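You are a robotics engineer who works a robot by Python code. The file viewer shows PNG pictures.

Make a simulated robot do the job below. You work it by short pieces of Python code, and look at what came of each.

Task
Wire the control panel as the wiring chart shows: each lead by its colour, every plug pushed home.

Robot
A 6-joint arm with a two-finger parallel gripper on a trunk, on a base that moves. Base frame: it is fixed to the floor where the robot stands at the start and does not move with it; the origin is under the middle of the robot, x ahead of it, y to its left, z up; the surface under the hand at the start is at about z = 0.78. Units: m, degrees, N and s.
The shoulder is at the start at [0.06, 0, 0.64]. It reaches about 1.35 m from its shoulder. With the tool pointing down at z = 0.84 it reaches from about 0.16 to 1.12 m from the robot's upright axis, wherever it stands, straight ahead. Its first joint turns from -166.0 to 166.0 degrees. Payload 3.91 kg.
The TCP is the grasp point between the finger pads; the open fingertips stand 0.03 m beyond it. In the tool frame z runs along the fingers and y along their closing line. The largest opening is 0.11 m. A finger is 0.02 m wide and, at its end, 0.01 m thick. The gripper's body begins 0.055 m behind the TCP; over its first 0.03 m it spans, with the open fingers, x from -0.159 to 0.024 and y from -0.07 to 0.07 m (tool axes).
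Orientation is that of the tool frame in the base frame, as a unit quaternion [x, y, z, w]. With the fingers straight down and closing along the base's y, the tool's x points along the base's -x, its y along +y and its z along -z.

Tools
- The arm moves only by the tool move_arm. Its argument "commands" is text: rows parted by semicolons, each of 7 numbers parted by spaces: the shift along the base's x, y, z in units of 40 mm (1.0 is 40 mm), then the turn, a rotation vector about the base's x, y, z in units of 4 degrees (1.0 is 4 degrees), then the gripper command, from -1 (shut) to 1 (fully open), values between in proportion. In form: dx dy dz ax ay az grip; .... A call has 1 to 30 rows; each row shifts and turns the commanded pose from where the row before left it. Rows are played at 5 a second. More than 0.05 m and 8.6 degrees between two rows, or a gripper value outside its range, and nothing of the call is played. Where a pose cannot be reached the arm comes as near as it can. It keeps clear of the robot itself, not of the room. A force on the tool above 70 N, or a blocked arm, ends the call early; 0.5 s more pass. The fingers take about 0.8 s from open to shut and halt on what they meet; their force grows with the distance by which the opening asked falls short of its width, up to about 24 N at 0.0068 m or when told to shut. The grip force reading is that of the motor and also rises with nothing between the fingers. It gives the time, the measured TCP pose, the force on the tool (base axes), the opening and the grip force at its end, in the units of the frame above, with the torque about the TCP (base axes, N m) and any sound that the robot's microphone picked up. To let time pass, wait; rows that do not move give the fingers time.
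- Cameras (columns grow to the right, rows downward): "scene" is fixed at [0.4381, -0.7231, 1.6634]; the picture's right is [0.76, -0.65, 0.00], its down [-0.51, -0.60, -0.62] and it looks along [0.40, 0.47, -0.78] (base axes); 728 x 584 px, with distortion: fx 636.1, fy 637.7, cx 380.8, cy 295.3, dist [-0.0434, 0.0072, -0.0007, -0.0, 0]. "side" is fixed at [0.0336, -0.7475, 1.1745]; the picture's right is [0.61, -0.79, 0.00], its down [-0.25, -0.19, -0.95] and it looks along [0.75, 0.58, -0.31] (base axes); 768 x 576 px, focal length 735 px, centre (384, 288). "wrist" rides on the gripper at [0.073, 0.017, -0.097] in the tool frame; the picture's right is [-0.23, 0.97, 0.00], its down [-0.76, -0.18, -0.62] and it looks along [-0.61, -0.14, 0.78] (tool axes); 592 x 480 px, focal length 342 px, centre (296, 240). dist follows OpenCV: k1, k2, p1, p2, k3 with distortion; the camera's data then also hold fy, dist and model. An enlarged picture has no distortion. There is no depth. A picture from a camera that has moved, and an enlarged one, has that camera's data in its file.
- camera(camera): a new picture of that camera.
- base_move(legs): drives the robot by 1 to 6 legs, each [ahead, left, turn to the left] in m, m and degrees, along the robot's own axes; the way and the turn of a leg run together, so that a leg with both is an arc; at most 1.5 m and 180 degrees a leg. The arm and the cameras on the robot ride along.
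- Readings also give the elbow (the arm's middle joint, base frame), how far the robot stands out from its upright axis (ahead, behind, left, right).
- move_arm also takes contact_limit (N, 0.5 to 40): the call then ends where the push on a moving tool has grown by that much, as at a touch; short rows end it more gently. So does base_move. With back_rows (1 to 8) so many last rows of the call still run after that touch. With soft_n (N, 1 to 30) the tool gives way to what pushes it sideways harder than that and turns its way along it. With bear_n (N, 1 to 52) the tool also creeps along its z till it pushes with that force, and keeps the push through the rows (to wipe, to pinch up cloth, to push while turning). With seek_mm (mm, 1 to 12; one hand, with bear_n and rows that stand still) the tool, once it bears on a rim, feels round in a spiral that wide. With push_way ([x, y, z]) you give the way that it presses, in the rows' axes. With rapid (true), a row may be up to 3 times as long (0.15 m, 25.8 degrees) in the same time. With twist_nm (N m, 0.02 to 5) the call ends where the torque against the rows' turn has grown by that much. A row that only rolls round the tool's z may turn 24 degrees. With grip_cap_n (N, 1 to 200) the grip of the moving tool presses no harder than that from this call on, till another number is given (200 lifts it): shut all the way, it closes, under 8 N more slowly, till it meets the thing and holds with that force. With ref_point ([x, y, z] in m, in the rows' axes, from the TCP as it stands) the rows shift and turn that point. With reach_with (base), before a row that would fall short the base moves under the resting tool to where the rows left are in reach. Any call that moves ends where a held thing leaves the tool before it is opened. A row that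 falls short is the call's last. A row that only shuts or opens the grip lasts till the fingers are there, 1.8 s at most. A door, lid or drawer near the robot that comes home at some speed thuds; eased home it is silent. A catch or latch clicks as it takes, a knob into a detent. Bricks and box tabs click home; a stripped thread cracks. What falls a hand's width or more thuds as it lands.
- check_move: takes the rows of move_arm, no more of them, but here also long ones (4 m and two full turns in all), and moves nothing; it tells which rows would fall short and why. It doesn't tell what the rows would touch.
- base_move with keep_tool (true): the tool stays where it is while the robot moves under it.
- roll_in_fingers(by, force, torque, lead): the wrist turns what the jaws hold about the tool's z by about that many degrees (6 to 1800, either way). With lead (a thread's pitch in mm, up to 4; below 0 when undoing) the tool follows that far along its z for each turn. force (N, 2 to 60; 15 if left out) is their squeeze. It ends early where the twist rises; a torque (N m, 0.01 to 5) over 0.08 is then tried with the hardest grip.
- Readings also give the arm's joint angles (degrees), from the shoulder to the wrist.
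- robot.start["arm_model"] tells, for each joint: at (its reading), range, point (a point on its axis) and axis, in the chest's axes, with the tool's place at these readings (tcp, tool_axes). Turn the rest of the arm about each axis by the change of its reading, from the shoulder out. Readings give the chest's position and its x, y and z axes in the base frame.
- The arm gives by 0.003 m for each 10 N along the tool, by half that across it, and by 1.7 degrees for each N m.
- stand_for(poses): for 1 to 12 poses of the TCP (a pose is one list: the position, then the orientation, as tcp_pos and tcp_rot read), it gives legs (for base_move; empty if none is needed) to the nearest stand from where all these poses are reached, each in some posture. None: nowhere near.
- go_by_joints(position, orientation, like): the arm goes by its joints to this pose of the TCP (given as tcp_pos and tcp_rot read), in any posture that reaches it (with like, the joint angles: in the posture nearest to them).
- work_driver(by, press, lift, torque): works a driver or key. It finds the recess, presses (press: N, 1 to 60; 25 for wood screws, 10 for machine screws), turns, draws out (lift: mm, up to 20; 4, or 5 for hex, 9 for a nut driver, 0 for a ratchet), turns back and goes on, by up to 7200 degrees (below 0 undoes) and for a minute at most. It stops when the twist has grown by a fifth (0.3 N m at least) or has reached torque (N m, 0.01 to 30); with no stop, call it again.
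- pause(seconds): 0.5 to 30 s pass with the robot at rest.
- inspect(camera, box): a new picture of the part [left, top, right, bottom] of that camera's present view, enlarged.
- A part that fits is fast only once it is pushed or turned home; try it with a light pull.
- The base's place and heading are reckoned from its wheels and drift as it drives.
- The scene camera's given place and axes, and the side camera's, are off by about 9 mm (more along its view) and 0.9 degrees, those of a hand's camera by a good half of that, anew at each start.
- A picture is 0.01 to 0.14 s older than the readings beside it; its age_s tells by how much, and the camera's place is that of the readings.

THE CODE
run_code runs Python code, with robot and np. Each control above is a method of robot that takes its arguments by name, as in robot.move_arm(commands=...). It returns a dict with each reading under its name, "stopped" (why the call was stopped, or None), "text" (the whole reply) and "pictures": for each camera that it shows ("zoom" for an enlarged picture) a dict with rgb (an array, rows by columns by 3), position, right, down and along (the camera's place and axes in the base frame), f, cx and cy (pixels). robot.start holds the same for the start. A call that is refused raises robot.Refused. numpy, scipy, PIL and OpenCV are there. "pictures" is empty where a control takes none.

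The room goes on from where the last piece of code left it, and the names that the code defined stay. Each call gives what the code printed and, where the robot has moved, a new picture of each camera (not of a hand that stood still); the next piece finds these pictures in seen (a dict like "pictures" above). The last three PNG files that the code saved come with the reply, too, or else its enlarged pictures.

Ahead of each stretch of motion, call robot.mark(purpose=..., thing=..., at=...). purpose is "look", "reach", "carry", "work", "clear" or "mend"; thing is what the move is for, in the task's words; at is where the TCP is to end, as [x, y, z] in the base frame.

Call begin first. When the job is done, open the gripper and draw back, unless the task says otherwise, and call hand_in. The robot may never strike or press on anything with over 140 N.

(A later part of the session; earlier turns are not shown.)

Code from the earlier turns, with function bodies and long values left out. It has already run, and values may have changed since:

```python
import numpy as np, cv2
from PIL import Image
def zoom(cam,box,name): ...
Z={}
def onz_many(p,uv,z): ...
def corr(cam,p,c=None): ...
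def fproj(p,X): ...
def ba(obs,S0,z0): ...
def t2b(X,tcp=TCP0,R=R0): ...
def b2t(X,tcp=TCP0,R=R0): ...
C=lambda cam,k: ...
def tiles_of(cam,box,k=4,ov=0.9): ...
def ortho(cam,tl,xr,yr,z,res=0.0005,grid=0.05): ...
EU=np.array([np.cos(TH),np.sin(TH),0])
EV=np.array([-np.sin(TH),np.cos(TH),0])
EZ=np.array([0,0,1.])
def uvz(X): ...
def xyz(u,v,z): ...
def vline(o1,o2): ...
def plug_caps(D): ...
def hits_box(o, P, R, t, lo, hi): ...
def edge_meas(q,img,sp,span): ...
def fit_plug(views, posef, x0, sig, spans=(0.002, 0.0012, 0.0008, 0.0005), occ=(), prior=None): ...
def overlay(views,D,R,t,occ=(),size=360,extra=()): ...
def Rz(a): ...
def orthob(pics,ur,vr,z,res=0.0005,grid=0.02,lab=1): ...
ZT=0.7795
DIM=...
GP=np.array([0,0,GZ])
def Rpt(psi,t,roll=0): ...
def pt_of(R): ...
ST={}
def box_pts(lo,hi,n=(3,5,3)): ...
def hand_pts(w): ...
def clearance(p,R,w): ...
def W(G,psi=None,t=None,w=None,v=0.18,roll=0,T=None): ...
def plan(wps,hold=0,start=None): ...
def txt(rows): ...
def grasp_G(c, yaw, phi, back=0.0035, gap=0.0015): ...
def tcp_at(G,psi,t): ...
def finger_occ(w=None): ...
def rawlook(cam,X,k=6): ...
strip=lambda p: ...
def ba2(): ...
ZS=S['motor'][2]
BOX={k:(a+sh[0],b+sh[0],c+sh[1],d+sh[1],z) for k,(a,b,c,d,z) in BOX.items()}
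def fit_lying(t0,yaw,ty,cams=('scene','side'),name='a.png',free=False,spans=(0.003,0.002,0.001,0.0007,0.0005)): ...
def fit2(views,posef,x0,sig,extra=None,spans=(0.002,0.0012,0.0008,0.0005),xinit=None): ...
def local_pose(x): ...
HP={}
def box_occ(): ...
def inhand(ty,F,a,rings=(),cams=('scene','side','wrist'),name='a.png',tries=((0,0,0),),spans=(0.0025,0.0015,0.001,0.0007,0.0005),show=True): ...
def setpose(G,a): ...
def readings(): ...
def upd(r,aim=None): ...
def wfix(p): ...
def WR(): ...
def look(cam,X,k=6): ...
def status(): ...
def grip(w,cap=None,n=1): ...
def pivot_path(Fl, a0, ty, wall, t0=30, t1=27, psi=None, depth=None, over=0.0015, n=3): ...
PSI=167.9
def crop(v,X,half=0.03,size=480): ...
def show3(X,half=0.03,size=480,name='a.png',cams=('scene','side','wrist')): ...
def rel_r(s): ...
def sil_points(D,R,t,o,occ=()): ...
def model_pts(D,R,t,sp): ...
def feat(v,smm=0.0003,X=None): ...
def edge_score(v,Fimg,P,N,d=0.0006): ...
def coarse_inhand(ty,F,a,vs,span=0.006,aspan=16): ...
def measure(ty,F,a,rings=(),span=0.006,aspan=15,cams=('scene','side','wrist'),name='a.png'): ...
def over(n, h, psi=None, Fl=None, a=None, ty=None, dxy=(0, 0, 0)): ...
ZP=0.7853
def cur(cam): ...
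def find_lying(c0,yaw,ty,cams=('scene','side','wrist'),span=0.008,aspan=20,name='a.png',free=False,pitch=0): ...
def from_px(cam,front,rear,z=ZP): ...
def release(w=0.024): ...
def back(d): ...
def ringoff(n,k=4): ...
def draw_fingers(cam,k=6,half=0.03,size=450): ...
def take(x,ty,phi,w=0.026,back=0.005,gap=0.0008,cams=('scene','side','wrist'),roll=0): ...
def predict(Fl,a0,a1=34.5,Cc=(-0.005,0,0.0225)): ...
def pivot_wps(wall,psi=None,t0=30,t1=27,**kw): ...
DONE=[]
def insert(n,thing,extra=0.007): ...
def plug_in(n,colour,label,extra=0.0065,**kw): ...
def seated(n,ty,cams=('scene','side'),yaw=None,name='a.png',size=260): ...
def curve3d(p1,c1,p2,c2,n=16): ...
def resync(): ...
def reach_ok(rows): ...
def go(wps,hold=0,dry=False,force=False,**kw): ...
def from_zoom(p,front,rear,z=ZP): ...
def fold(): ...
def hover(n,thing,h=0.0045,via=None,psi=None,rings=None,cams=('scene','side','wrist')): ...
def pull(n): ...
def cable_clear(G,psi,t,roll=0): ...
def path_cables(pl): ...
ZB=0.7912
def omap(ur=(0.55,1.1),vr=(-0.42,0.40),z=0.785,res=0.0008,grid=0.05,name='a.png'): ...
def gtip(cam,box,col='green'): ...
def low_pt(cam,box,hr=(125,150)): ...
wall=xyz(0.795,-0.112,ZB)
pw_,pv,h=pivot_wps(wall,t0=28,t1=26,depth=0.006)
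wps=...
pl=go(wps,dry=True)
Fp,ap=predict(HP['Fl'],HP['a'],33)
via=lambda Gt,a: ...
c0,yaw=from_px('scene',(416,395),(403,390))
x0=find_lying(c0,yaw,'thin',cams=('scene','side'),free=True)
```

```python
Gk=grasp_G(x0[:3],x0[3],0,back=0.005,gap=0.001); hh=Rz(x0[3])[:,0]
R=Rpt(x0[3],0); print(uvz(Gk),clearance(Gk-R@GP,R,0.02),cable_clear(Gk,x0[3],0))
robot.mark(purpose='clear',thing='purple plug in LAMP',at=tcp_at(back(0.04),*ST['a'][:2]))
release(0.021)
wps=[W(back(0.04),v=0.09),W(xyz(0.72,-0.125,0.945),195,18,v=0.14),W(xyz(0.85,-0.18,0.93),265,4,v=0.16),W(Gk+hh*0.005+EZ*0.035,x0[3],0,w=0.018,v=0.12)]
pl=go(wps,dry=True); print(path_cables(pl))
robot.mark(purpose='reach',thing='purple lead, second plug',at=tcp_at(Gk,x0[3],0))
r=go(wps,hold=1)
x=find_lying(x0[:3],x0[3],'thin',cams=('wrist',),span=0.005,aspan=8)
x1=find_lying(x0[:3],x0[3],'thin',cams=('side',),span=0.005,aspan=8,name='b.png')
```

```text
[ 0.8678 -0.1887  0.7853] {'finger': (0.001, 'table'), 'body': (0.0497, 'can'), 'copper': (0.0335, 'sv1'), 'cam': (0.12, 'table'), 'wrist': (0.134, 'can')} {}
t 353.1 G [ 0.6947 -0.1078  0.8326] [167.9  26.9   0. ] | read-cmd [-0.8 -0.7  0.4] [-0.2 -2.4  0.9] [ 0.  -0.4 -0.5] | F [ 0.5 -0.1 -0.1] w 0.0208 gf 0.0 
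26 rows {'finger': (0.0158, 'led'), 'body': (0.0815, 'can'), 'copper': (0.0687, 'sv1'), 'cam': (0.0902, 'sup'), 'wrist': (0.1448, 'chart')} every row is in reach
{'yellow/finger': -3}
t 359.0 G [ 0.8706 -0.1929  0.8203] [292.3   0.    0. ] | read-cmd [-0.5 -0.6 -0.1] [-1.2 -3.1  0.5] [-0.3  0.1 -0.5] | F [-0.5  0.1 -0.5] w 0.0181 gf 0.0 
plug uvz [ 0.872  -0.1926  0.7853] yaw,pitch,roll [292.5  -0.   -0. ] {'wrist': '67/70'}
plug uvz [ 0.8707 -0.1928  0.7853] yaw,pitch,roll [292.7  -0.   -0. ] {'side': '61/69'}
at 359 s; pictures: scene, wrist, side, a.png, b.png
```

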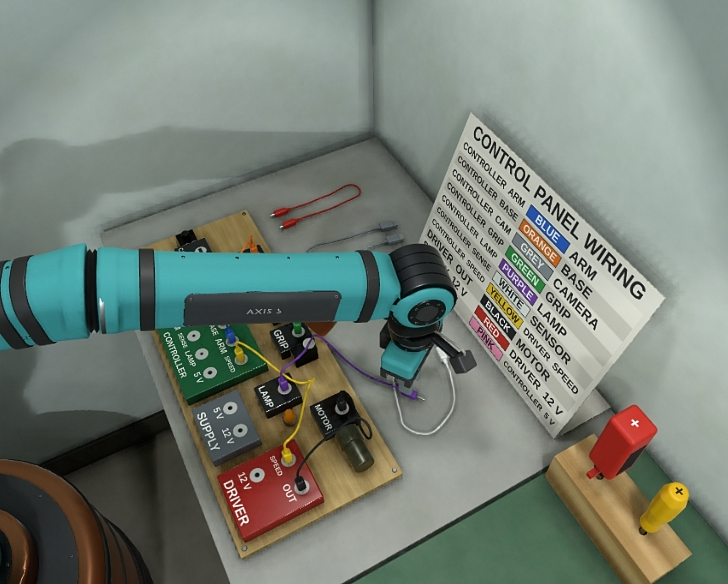

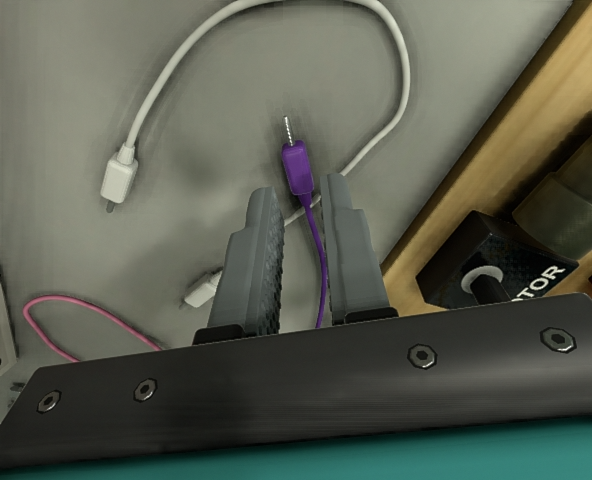

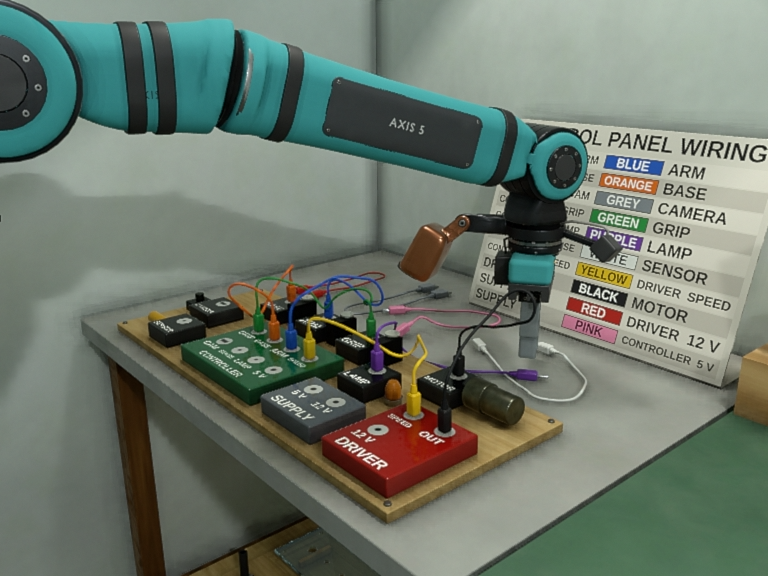

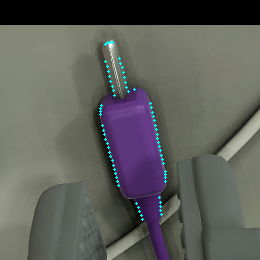

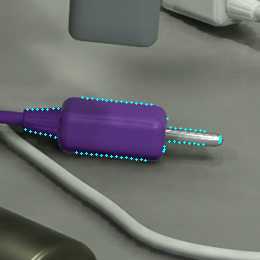

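```python
xm=(2*x+x0)/3; xm[2]=ZP; xm[4:]=0
Gk=grasp_G(xm[:3],xm[3],0,back=0.0045,gap=0.0012); hh=Rz(xm[3])[:,0]
go([W(Gk+hh*0.0045+EZ*0.001,xm[3],0,0.018,v=0.06),W(Gk,xm[3],0,0.018,v=0.02)]); grip(0,8)
Fl=ST['R'].T@(xm[:3]+hh*0.0125-ST['p']); Fl[1]=0; print('  expected F',np.round(Fl*1000,1))
inhand('thin',Fl,90,cams=('side','wrist'),spans=(0.002,0.0012,0.0008,0.0005))
print(BOX['sup'])
wall=xyz(BOX['sup'][1],-0.088,ZS)
pw_,pv,h=pivot_wps(wall,t0=32,t1=27)
print([ (uvz(q['G']).round(4).tolist(),q['t']) for q in pw_])
wps=[W(ST['G']+EZ*0.03,None,2,v=0.08),W(xyz(0.84,-0.15,0.93),265,12,v=0.16),W(xyz(0.73,-0.10,0.95),205,24,v=0.16),W(xyz(0.668,-0.088,0.90),175,30,v=0.14),W(pv[0][0]-h*0.006+EZ*0.024,PSI,32,v=0.10)]+pw_
pl=go(wps,dry=True); print(path_cables(pl))
```

```text
t 360.6 G [ 0.869  -0.189   0.7855] [292.4   0.    0. ] | read-cmd [-0.  -2.7  1. ] [-0.3 -3.2  1.5] [-0.4  0.  -0.4] | F [ 0.4 -1.2  2. ] w 0.0183 gf 0.0 
t 361.5 G [ 0.869  -0.189   0.7855] [292.4   0.    0. ] | read-cmd [-0.1 -2.8  0.3] [-0.4 -2.2  0.3] [-0.5 -0.  -0.4] | F [0.2 0.1 0.5] w 0.0117 gf 8.1 
  expected F [17.   0.  25.4]
  inhand F [16.73 -0.14 25.31] a,yaw,roll [90.1  0.2 -0.6] dp [ 0.   -0.19 -0.25] {'side': '32/40', 'wrist': '34/35'} sd [0.3 0.7] 0.28
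  tip uvz [ 0.8862 -0.2139  0.7852] axis [ 0.5658 -0.8245  0.0016] finger gap mm 6.7 g 16.7
(np.float64(0.5583695922554001), np.float64(0.6333695922554), np.float64(-0.16729600085575067), np.float64(-0.07429600085575065), 0.8131)
[([0.6631, -0.0879, 0.8214], 32), ([0.6591, -0.0879, 0.8214], 32), ([0.6523, -0.0879, 0.8288], np.float64(30.333333333333332)), ([0.6434, -0.088, 0.8338], np.float64(28.666666666666668)), ([0.6334, -0.088, 0.8356], np.float64(27.0))]
36 rows {'finger': (0.0, 'lamp'), 'body': (0.0567, 'can'), 'copper': (0.042, 'sv1'), 'cam': (0.0674, 'sup'), 'wrist': (0.1235, 'sup')} every row is in reach
{'yellow/finger': 7}
at 361 s; pictures: scene, wrist, side, a.png
```

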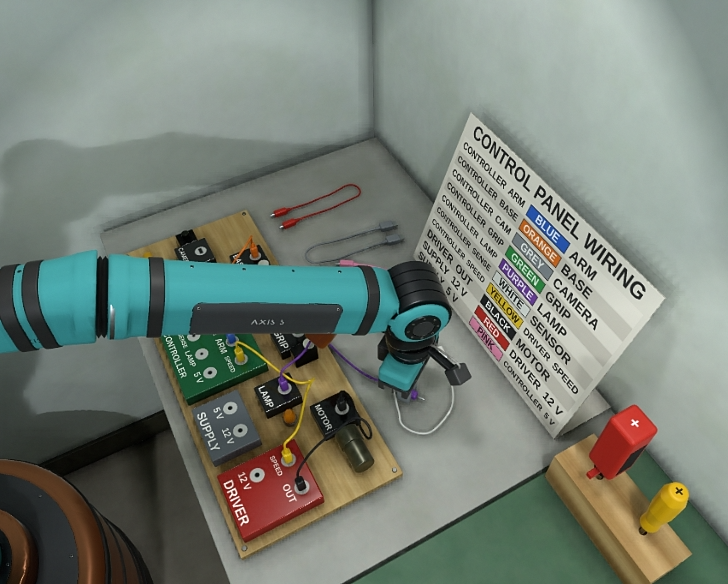

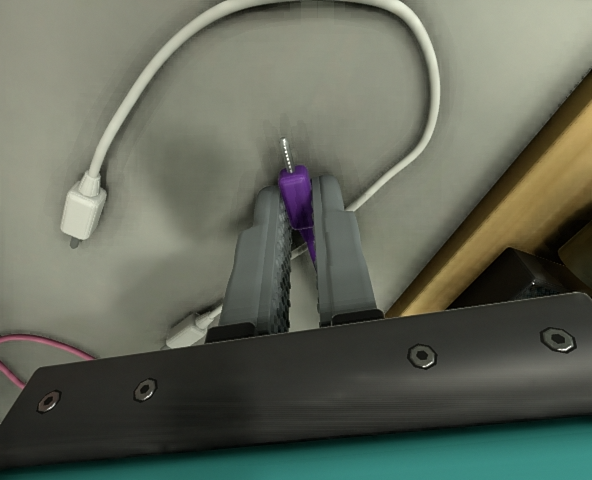

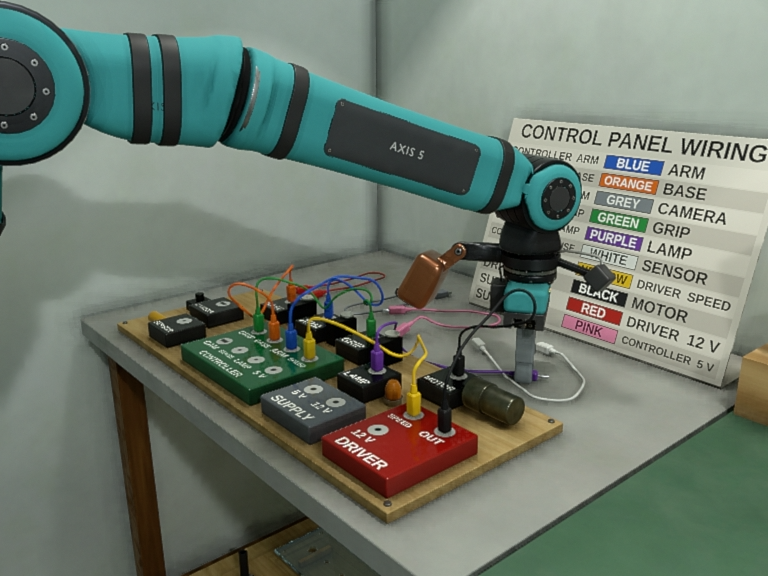

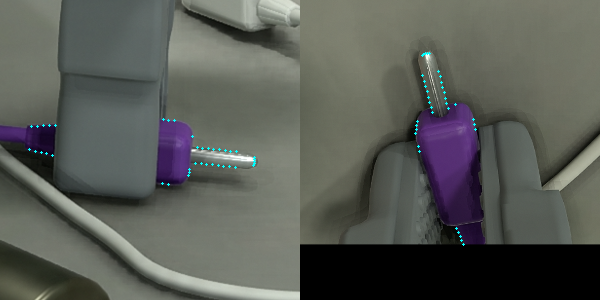

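```python
for t0,dep in ((35,0.006),(38,0.0055),(40,0.0055)):
    wall=xyz(BOX['sup'][1],-0.081,ZS)
    pw_,pv,h=pivot_wps(wall,t0=t0,t1=28,depth=dep)
    print([ (uvz(q['G']).round(4).tolist(),round(float(q['t']),1)) for q in pw_])
    wps=[W(ST['G']+EZ*0.03,None,2,v=0.08),W(xyz(0.84,-0.15,0.93),265,12,v=0.16),W(xyz(0.73,-0.095,0.95),205,26,v=0.16),W(xyz(0.665,-0.082,0.90),175,t0-3,v=0.14),W(pv[0][0]-h*0.004+EZ*0.024,PSI,t0,v=0.10)]+pw_
    pl=go(wps,dry=True); print(path_cables(pl))
```

```text
[([0.6623, -0.0809, 0.8236], 35.0), ([0.6583, -0.0809, 0.8236], 35.0), ([0.6515, -0.0809, 0.8304], 32.7), ([0.6429, -0.081, 0.8349], 30.3), ([0.6334, -0.081, 0.8366], 28.0)]
36 rows {'finger': (0.001, 'lamp'), 'body': (0.0566, 'can'), 'copper': (0.0419, 'sv1'), 'cam': (0.0643, 'sup'), 'wrist': (0.1201, 'sup')} every row is in reach
{'yellow/finger': 6}
[([0.6614, -0.0809, 0.8253], 38.0), ([0.6574, -0.0809, 0.8253], 38.0), ([0.6507, -0.0809, 0.8315], 34.7), ([0.6425, -0.081, 0.8356], 31.3), ([0.6334, -0.081, 0.8371], 28.0)]
35 rows {'finger': (0.0024, 'lamp'), 'body': (0.0568, 'can'), 'copper': (0.0422, 'sv1'), 'cam': (0.0607, 'sup'), 'wrist': (0.1165, 'sup')} every row is in reach
{'yellow/finger': 8}
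[([0.6608, -0.0809, 0.8261], 40.0), ([0.6568, -0.0809, 0.8261], 40.0), ([0.6501, -0.0809, 0.8319], 36.0), ([0.6421, -0.081, 0.8357], 32.0), ([0.6334, -0.081, 0.8371], 28.0)]
35 rows {'finger': (0.0039, 'lamp'), 'body': (0.0567, 'can'), 'copper': (0.0421, 'sv1'), 'cam': (0.0594, 'sup'), 'wrist': (0.1149, 'sup')} every row is in reach
{'yellow/finger': 7}
at 361 s; pictures: scene, wrist, side
```

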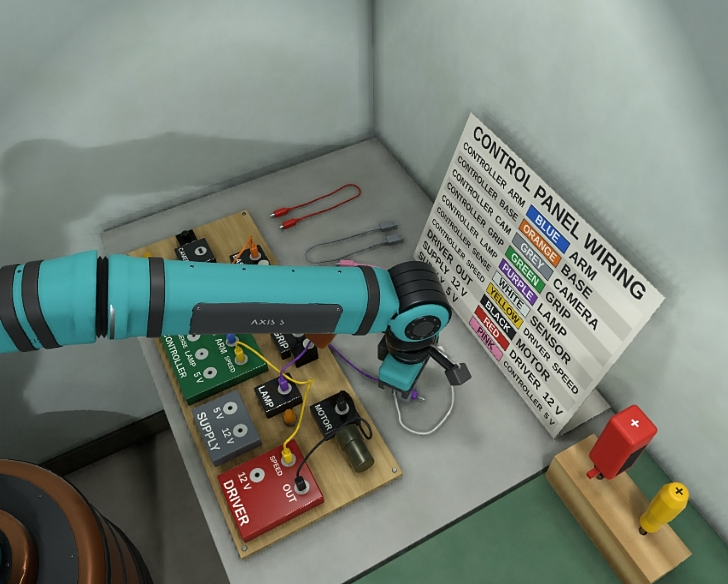

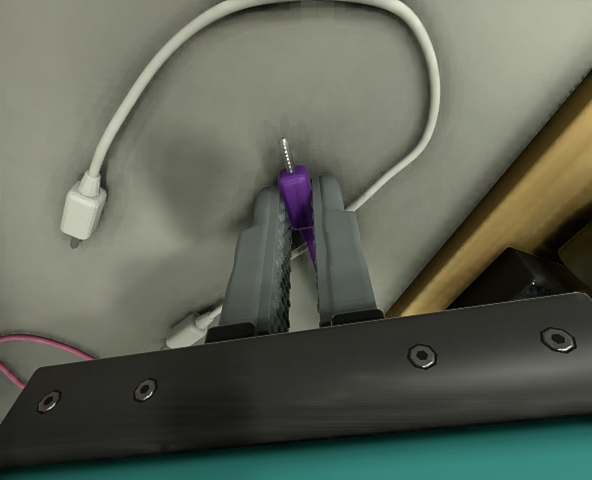

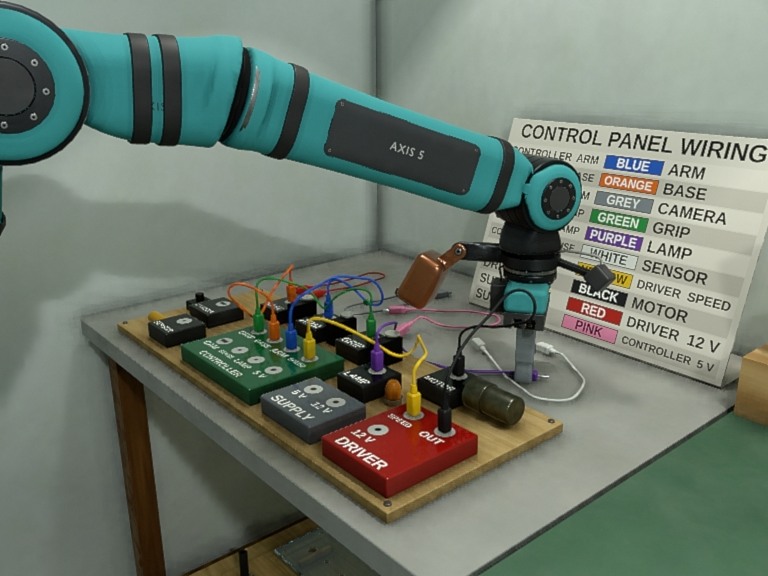

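```python
robot.mark(purpose='carry',thing='purple plug, tipped upright at the supply edge',at=tcp_at(pw_[-1]['G'],PSI,28))
r=go(wps)
Fp,ap=predict(HP['Fl'],HP['a'],33); measure('thin',Fp,ap,['c5v'],span=0.004,aspan=10)
```

```text
t 369.2 G [ 0.6334 -0.081   0.8371] [167.9  28.    0. ] | read-cmd [ 0.5 -0.5 -1.2] [-0.8 -2.3  1. ] [-0.2  0.2 -0.3] | F [ 2.  -0.2 -0.4] w 0.0116 gf 9.0 
  coarse [((33.4), (5.3), (42.5), 33.0), ((29.8), (4.6), (41.8), 30.5), ((28.9), (5.3), (41.8), 35.5)]
  ring c5v [-0.3   0.33  0.  ] 10.46 90 True
  inhand F [ 5.56 -0.02 41.28] a,yaw,roll [34.   0.3 -0.2] dp [ 0.48 -0.24 -0.2 ] {'scene': '8/8', 'side': '19/19', 'wrist': '23/23'} sd [0.18 0.41] 0.4
  tip uvz [ 0.6351 -0.0812  0.8068] axis [-0.1038  0.0041 -0.9946] finger gap mm 6.9 g 16.4
at 369 s; pictures: scene, wrist, side, a.png
```

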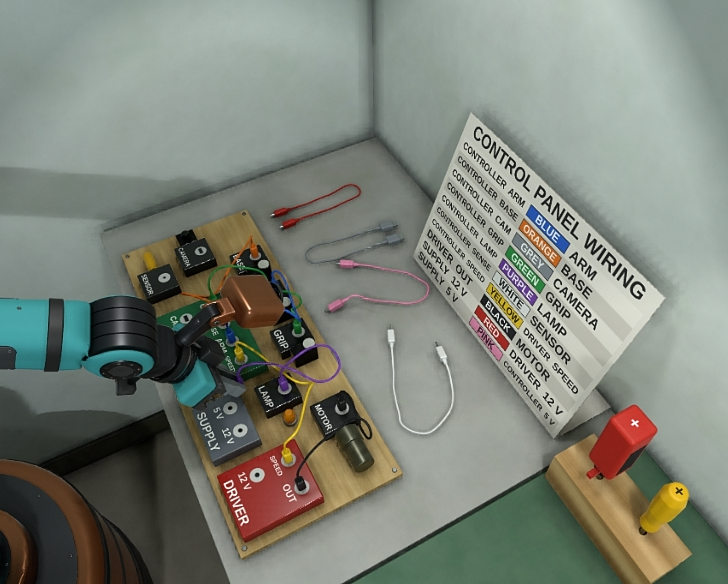

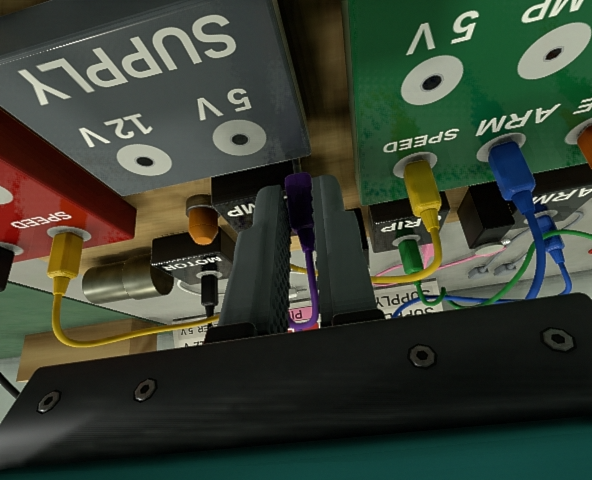

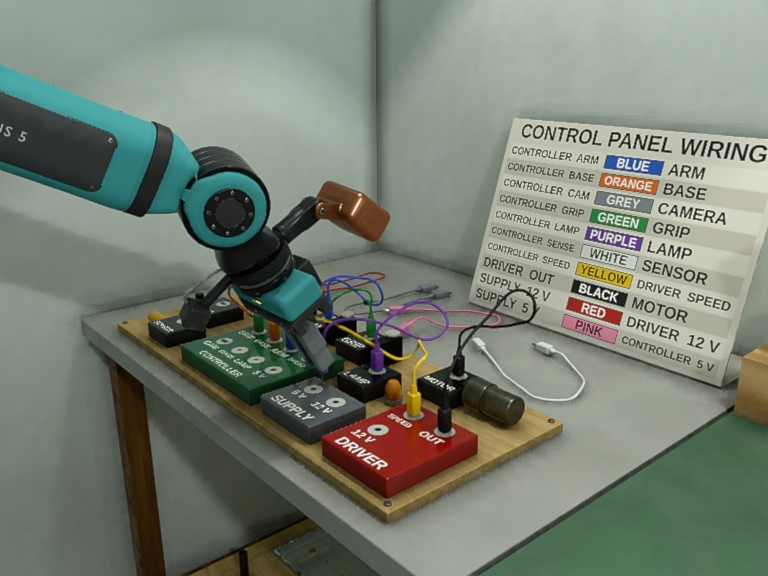

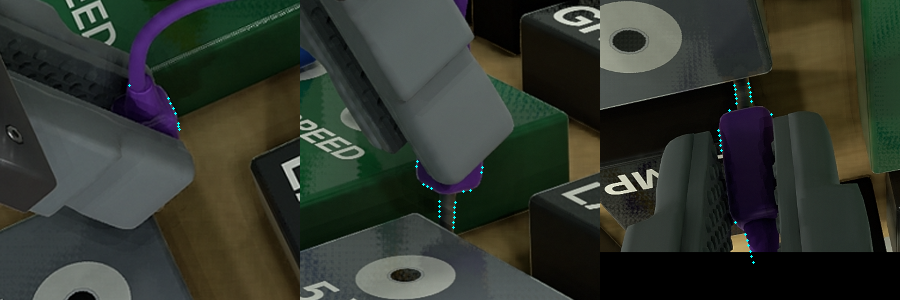

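```python
via=lambda Gt,a:[W(xyz(0.607,-0.045,0.862),PSI,a,v=0.10),W(Gt-EV*0.008+EZ*0.006,PSI,a,v=0.10)]
r=plug_in('clamp','purple','CONTROLLER LAMP',extra=0.0062,via=via,psi=PSI); print(DONE)
```

```text
t 371.7 G [0.6007 0.0137 0.8475] [167.9  34.7   0. ] | read-cmd [-1.3 -1.   0.7] [-0.6 -1.2  2.3] [ 0.2 -0.2 -0.5] | F [-0.4 -0.7  0.3] w 0.0109 gf 24.2 
  ring clamp [0.69 0.34 0.  ] 10.51 85 True
  inhand F [ 5.68  0.06 40.74] a,yaw,roll [33.9  0.2  1.4] dp [-0.28 -0.4  -0.24] {'scene': '18/21', 'side': '26/27', 'wrist': '26/26'} sd [0.27 0.62] 0.22
  tip uvz [0.6048 0.0135 0.8178] axis [ 0.0133  0.0042 -0.9999] finger gap mm 6.5 g 16.1
tip-socket [-0.52 -0.26  4.65] F moved [ 0.1  0.1 -0.5]
t 374.4 G [0.6012 0.014  0.8232] [167.9  34.7   0. ] | read-cmd [-2.1 -0.2  6.1] [-0.3 -3.   6.9] [ 0.3  0.7 -0.4] | F [ 3.3  1.2 18.2] w 0.0109 gf 24.0 
    heard: snap
t 375.7 G [0.6012 0.014  0.8332] [167.9  34.7   0. ] | read-cmd [ 0.1 -0.  -4.7] [ 0.1 -1.6 -2.4] [ 0.3 -0.3 -0.5] | F [ 2.7  1.2 -5.8] w 0.0109 gf 23.9 
HOLDS clamp
['drvout', 'motor', 'cspeed', 'drvspeed', 'base', 'cbase', 'arm', 'carm', 'grip', 'cgrip', 'lamp', 'clamp']
at 376 s; pictures: scene, wrist, side, a.png, b.png
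```

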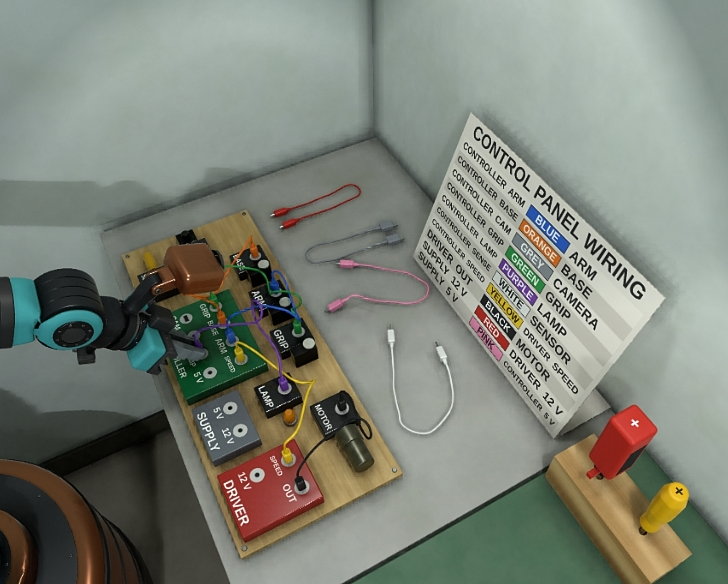

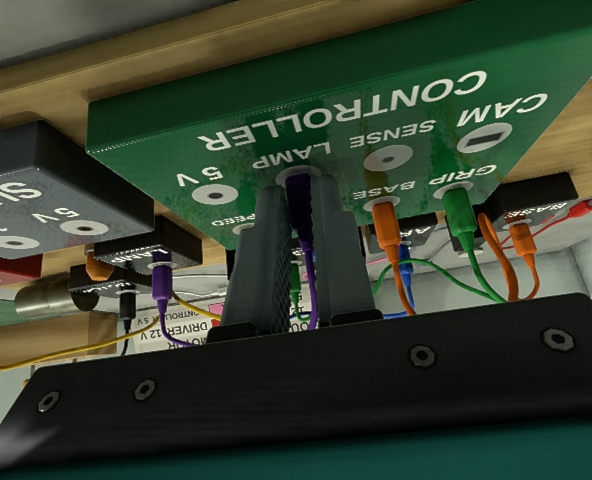

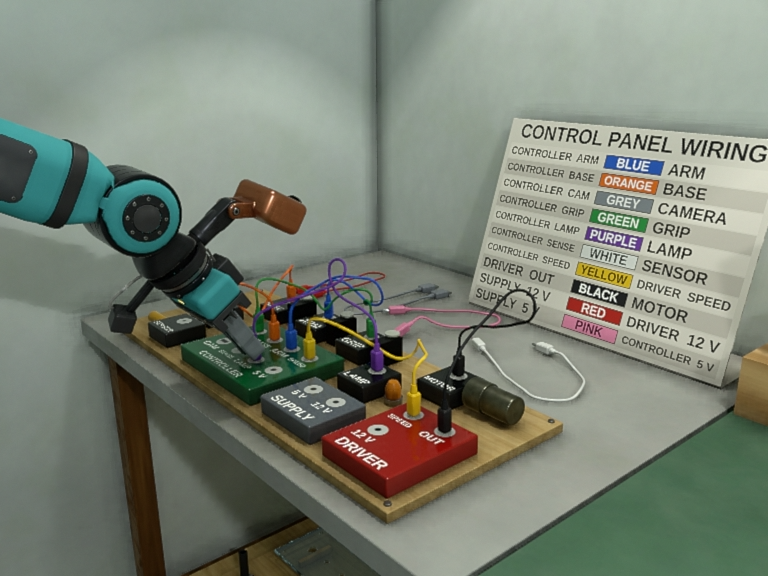

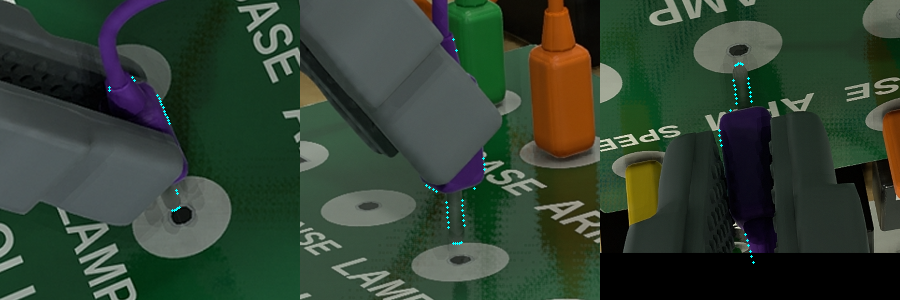

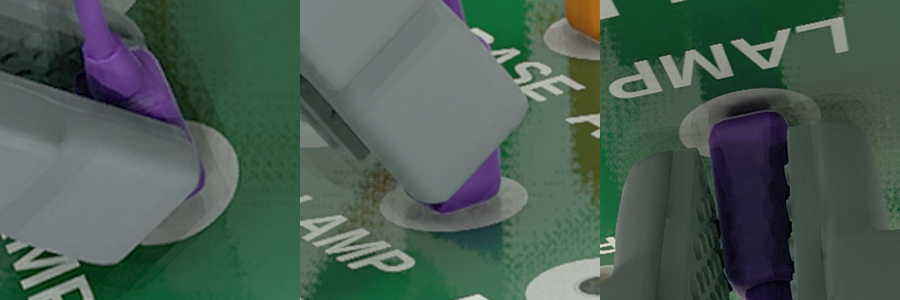

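```python
Xg=xyz(1.018,0.13,ZP)
vs=[look('scene',Xg,6),look('side',Xg,6)]
Image.fromarray(np.hstack([crop(v,Xg,0.05,640) for v in vs])).save('a.png')
Z['s1']=zoom('scene',[290,195,450,323],'b.png')
```

```text
at 376 s; pictures: a.png, b.png
```

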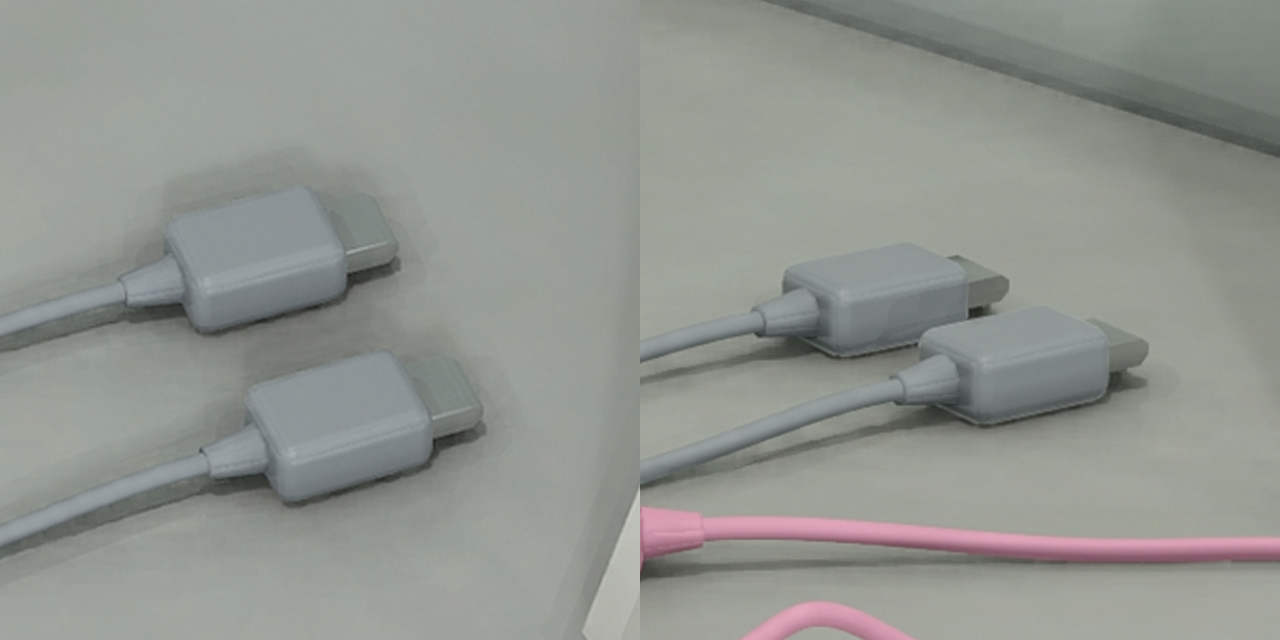

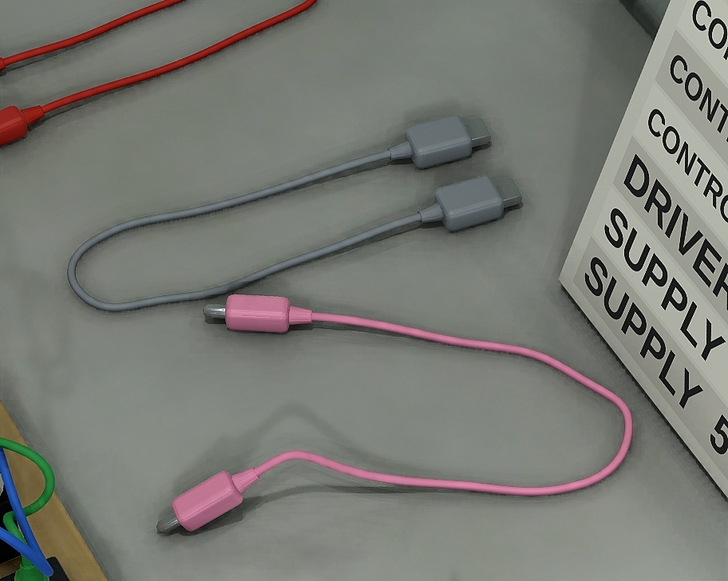

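```python
DIM['usb']=dict(hl=0.0125,hw=0.009,hh=0.0057,rr=0.0025,rp=0.00225,lp=0.0095,pw=0.006,usb=True)
for v,n in zip(vs,('scene','side')): v['name']=n
res=[]
for c0 in (xyz(1.02,0.148,ZP),xyz(1.015,0.111,ZP)):
    xg=find_lying(c0,338,'usb',cams=('scene','side'),span=0.006,aspan=10)
    def pf(x,v):
        D=dict(DIM['usb']); D.update(hl=x[4],hw=x[5],hh=x[6]); return D,Rz(x[3]),np.r_[x[0],x[1],ZT+x[6]+0.0001+x[2]],[]
    y,info=fit2(vs,pf,[xg[0],xg[1],0,xg[3],0.0125,0.009,0.0057],[.003,.003,.0004,5,.002,.002,.002],spans=(0.0015,0.001,0.0007,0.0005))
    print(np.round(y,4),info['per'],np.round(info['sd']*1000,2)); res.append(y)
    Image.fromarray(np.hstack([overlay([v],*pf(y,v)[:3],size=420) for v in vs])).save('g%d.png'%len(res))
print(ST['r']['joint angles'],ST['r']["joints allow a turn about the tool's z of"])
```

```text
plug uvz [1.0156 0.147  0.7852] yaw,pitch,roll [339.1  -0.   -0. ] {'scene': '48/48', 'side': '40/45'}
[  1.0237  -0.0728  -0.0004 338.9169   0.0128   0.0086   0.0059] {'scene': '46/48', 'side': '45/48'} [  0.14   0.08   0.1  317.77   0.1    0.09   0.07]
plug uvz [1.0094 0.1091 0.7853] yaw,pitch,roll [340.5   0.    0. ] {'scene': '48/48', 'side': '44/47'}
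[  1.0096  -0.1082  -0.0004 340.996    0.0127   0.0087   0.0059] {'scene': '48/48', 'side': '46/46'} [  0.15   0.08   0.1  291.95   0.12   0.09   0.07]
[12.8, -14.1, 0.0, 130.8, 1.9, 28.9, -2.2] [170.0, -170.0]
at 376 s; pictures: g1.png, a.png, g2.png
```

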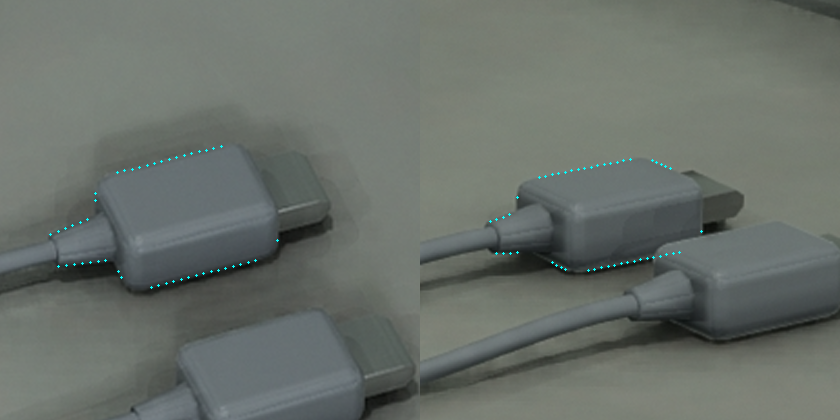

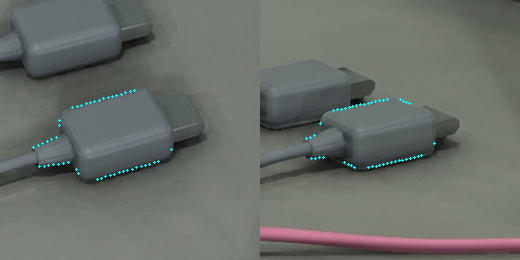

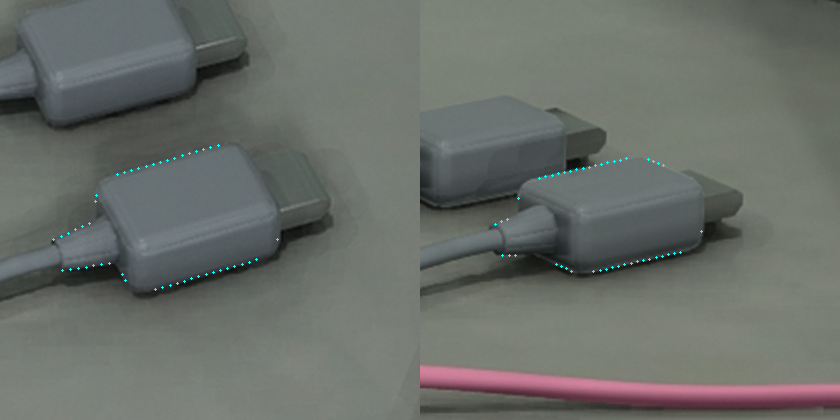

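```python
DIM['usb'].update(hl=0.0126,hw=0.0087,hh=0.0058,rp=0.0024,pw=0.0063,lp=0.0096,cl=0.002,cw=0.001)
def blade(D):
    hl,lp,pw,rp,cl,cw=[D[k] for k in ('hl','lp','pw','rp','cl','cw')]
    sg=[(1,1),(-1,1),(-1,-1),(1,-1)]
    V=np.array([[x_,a*(pw-d),b*(rp-d)] for x_,d in ((hl,0),(hl+lp-cl,0),(hl+lp,cw)) for a,b in sg])
    E=[(i,i+4) for i in range(8)]+[(4+i,4+(i+1)%4) for i in range(4)]+[(8+i,8+(i+1)%4) for i in range(4)]
    return V,E
def wire(v,D,R,t,half=0.016,size=520):
    c=fproj(v,t+R[:,0]*0.014); k=v['f']/np.linalg.norm(t-v['position']); s=size/2/(half*k)
    A=np.array([[s,0,size/2-s*(c[0]-0.5)],[0,s,size/2-s*(c[1]-0.5)]])
    im=cv2.warpAffine(v['rgb'],A,(size,size),flags=cv2.INTER_CUBIC); im=np.clip((im.astype(float)-30)*2,0,255).astype(np.uint8)
    V,E=blade(D); U=(fproj(v,V@R.T+t)-c)*s+size/2
    for i,j in E:
        for q in np.linspace(0,1,7): cv2.circle(im,tuple(np.round(U[i]+q*(U[j]-U[i])).astype(int).tolist()),1,(255,0,0),-1)
    return im
rows_=[]
for y in res:
    D,R,t,_=pf(y,None); D=dict(DIM['usb'])
    rows_.append(np.hstack([wire(v,D,R,t) for v in vs]))
Image.fromarray(np.vstack(rows_)).save('a.png')
```

```text
at 376 s; pictures: a.png
```

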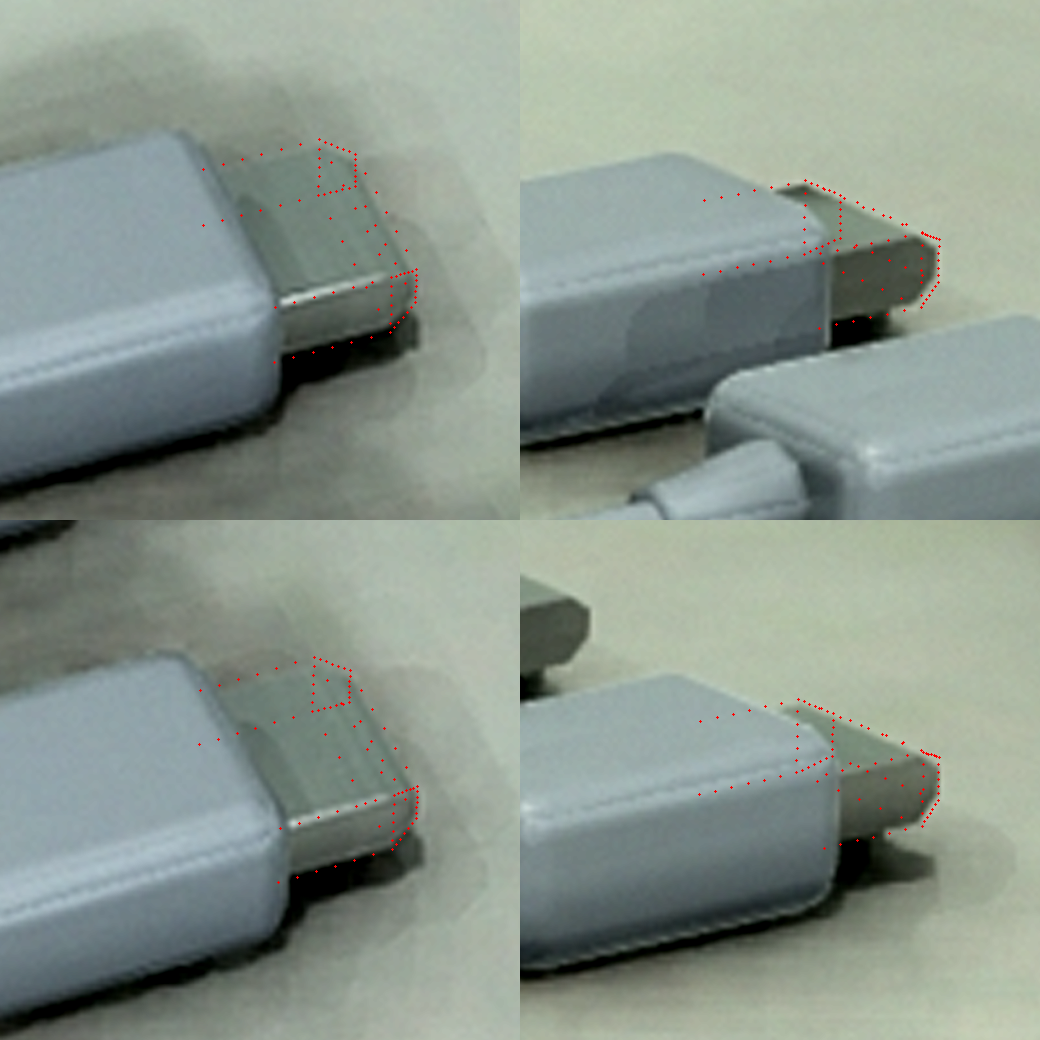

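```python
DIM['usb'].update(rp=0.00225,pw=0.0061,lp=0.0096,cl=0.0017,cw=0.0011)
_sil1=sil_points; _mp1=model_pts
def sil_points(D,R,t,o,occ=()):
    out=_sil1(D,R,t,o,occ)
    if not D.get('usb'): return out
    V,E=blade(D); Vw=V@R.T+t; ex=[]
    for i,j in E:
        N=np.cross(Vw[j]-Vw[i],Vw[i]-o); N/=np.linalg.norm(N); d=(Vw-Vw[i])@N
        if d.min()>-1e-7: N=-N
        elif d.max()>1e-7: continue
        L=np.linalg.norm(V[j]-V[i]); n=max(1,int(L/0.001))
        for s in (np.arange(n)+0.5)/n:
            Xl=V[i]+s*(V[j]-V[i]); ex.append(('x',Xl,0,0,N,R@Xl+t))
    P=np.array([q[5] for q in ex]); h=np.array([D['hl'],D['hw'],D['hh']])
    keep=~hits_box(o,P,R,t,-h,h)
    for Rb,tb,lo,hi in occ: keep&=~hits_box(o,P,Rb,tb,lo,hi)
    return out+[q for q,k in zip(ex,keep) if k]
def model_pts(D,R,t,sp):
    isx=np.array([q[0]=='x' for q in sp]); X=np.zeros((len(sp),3))
    if (~isx).any(): X[~isx]=_mp1(D,R,t,[q for q in sp if q[0]!='x'])
    if isx.any(): X[isx]=np.array([q[1] for q in sp if q[0]=='x'])@R.T+t
    return X
x0=find_lying(xyz(1.0156,0.147,ZP),339,'usb',cams=('scene','side'),span=0.004,aspan=5)
for ph in (0,10,15):
    Gk=grasp_G(x0[:3],x0[3],ph,back=0.005,gap=0.001); R=Rpt(x0[3],-ph)
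    print(ph,uvz(Gk),clearance(Gk-R@GP,R,0.028))
Gk=grasp_G(x0[:3],x0[3],10,back=0.005,gap=0.001)
wps=[W(back(0.04),w=0.021,v=0.09),W(xyz(0.60,0.02,0.97),175,24,v=0.16),W(xyz(0.78,0.10,1.00),245,8,w=0.028,v=0.2),W(xyz(0.96,0.16,0.93),322,-6,v=0.2),W(Gk+EZ*0.035,x0[3],-10,w=0.028,v=0.15)]
pl=go(wps,dry=True); print(path_cables(pl))
```

```text
plug uvz [1.0154 0.147  0.7852] yaw,pitch,roll [339.   0.   0.] {'scene': '76/76', 'side': '69/71'}
0 [1.0104 0.1478 0.7852] {'finger': (0.0009, 'table'), 'body': (0.0331, 'chart'), 'copper': (0.0839, 'table'), 'cam': (0.0313, 'back'), 'wrist': (0.0506, 'chart')}
10 [1.0104 0.1478 0.7868] {'finger': (0.0009, 'table'), 'body': (0.0464, 'chart'), 'copper': (0.0583, 'table'), 'cam': (0.0456, 'chart'), 'wrist': (0.0747, 'chart')}
15 [1.0104 0.1478 0.7876] {'finger': (0.0009, 'table'), 'body': (0.0532, 'chart'), 'copper': (0.0448, 'table'), 'cam': (0.0482, 'chart'), 'wrist': (0.0896, 'chart')}
37 rows {'finger': (0.0157, 'ctl'), 'body': (0.0558, 'chart'), 'copper': (0.0807, 'sv3'), 'cam': (0.0457, 'chart'), 'wrist': (0.0825, 'chart')} every row is in reach
{}
at 376 s; pictures: scene, wrist, side, a.png
```

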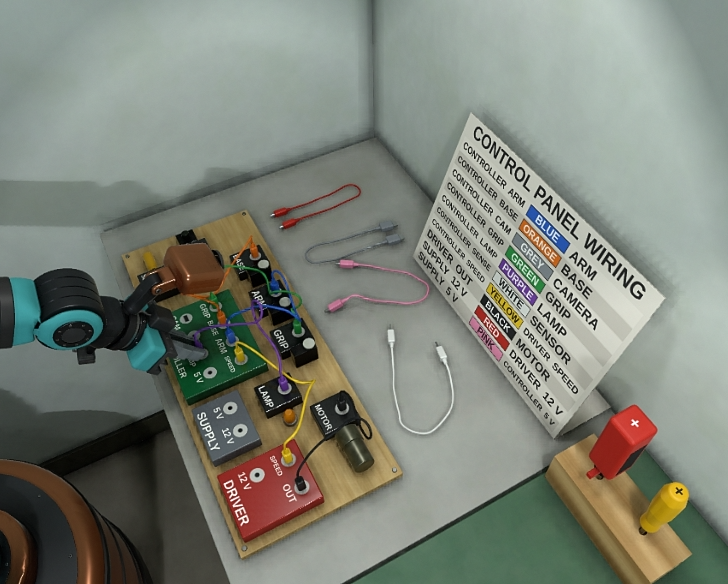

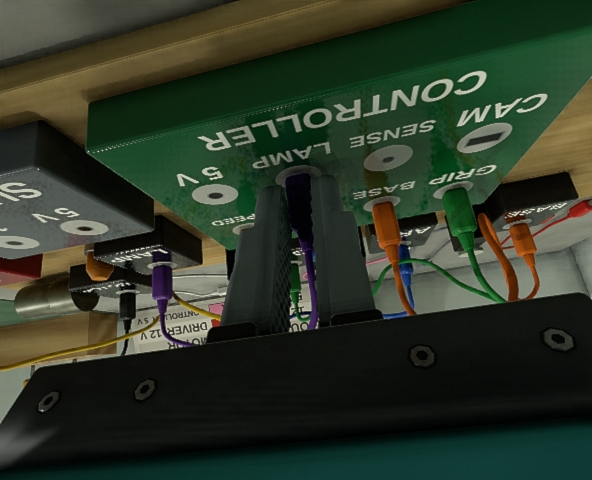

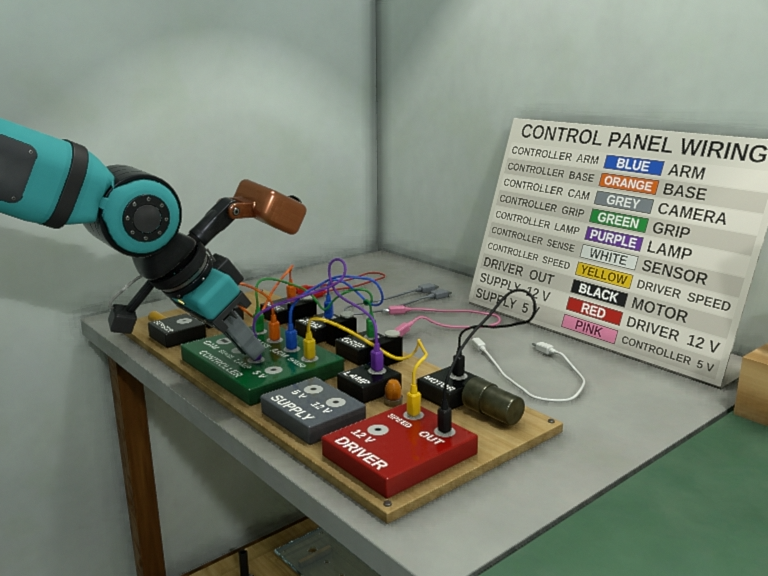

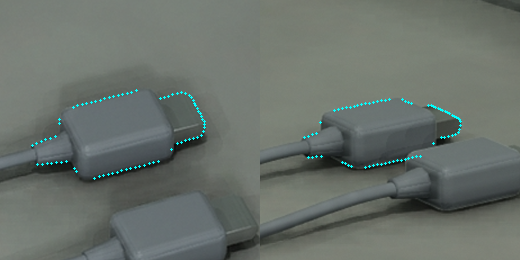

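```python
robot.mark(purpose='clear',thing='purple plug in CONTROLLER LAMP',at=tcp_at(back(0.04),*ST['a'][:2]))
release(0.021)
wps=[W(back(0.04),w=0.021,v=0.09),W(xyz(0.59,0.02,0.97),175,24,v=0.16),W(xyz(0.78,0.10,1.00),245,8,w=0.027,v=0.2),W(xyz(0.96,0.16,0.93),322,-6,v=0.2),W(Gk+EZ*0.035,x0[3],-10,w=0.027,v=0.15)]
robot.mark(purpose='reach',thing='grey lead, first plug',at=tcp_at(Gk,x0[3],-10))
r=go(wps,hold=1); print(r['joint angles'])
x=find_lying(x0[:3],x0[3],'usb',cams=('wrist',),span=0.005,aspan=8)
Z['s1']=zoom('scene',[130,230,330,400],'b.png')
Z['d1']=zoom('side',[200,240,440,420],'c.png')
```

```text
t 376.4 G [0.6012 0.014  0.8322] [167.9  34.7   0. ] | read-cmd [-2.4 -1.2  0.2] [-1.7 -3.3  1.7] [ 0.3 -0.4 -0.5] | F [ 0.1 -0.6  0.1] w 0.0209 gf 0.1 
t 385.3 G [1.0104 0.1478 0.8218] [339. -10.   0.] | read-cmd [-0.5 -1.5  0.2] [-0.8 -2.9  1.6] [-0.4 -0.1 -0.4] | F [ 0.4 -0.5 -0.3] w 0.027 gf 0.1 
[3.6, 34.0, 0.0, 66.1, -3.6, 70.2, -161.3]
plug uvz [1.0179 0.1468 0.7852] yaw,pitch,roll [339.5   0.   -0. ] {'wrist': '64/84'}
at 385 s; pictures: scene, wrist, side, a.png, b.png, c.png
```

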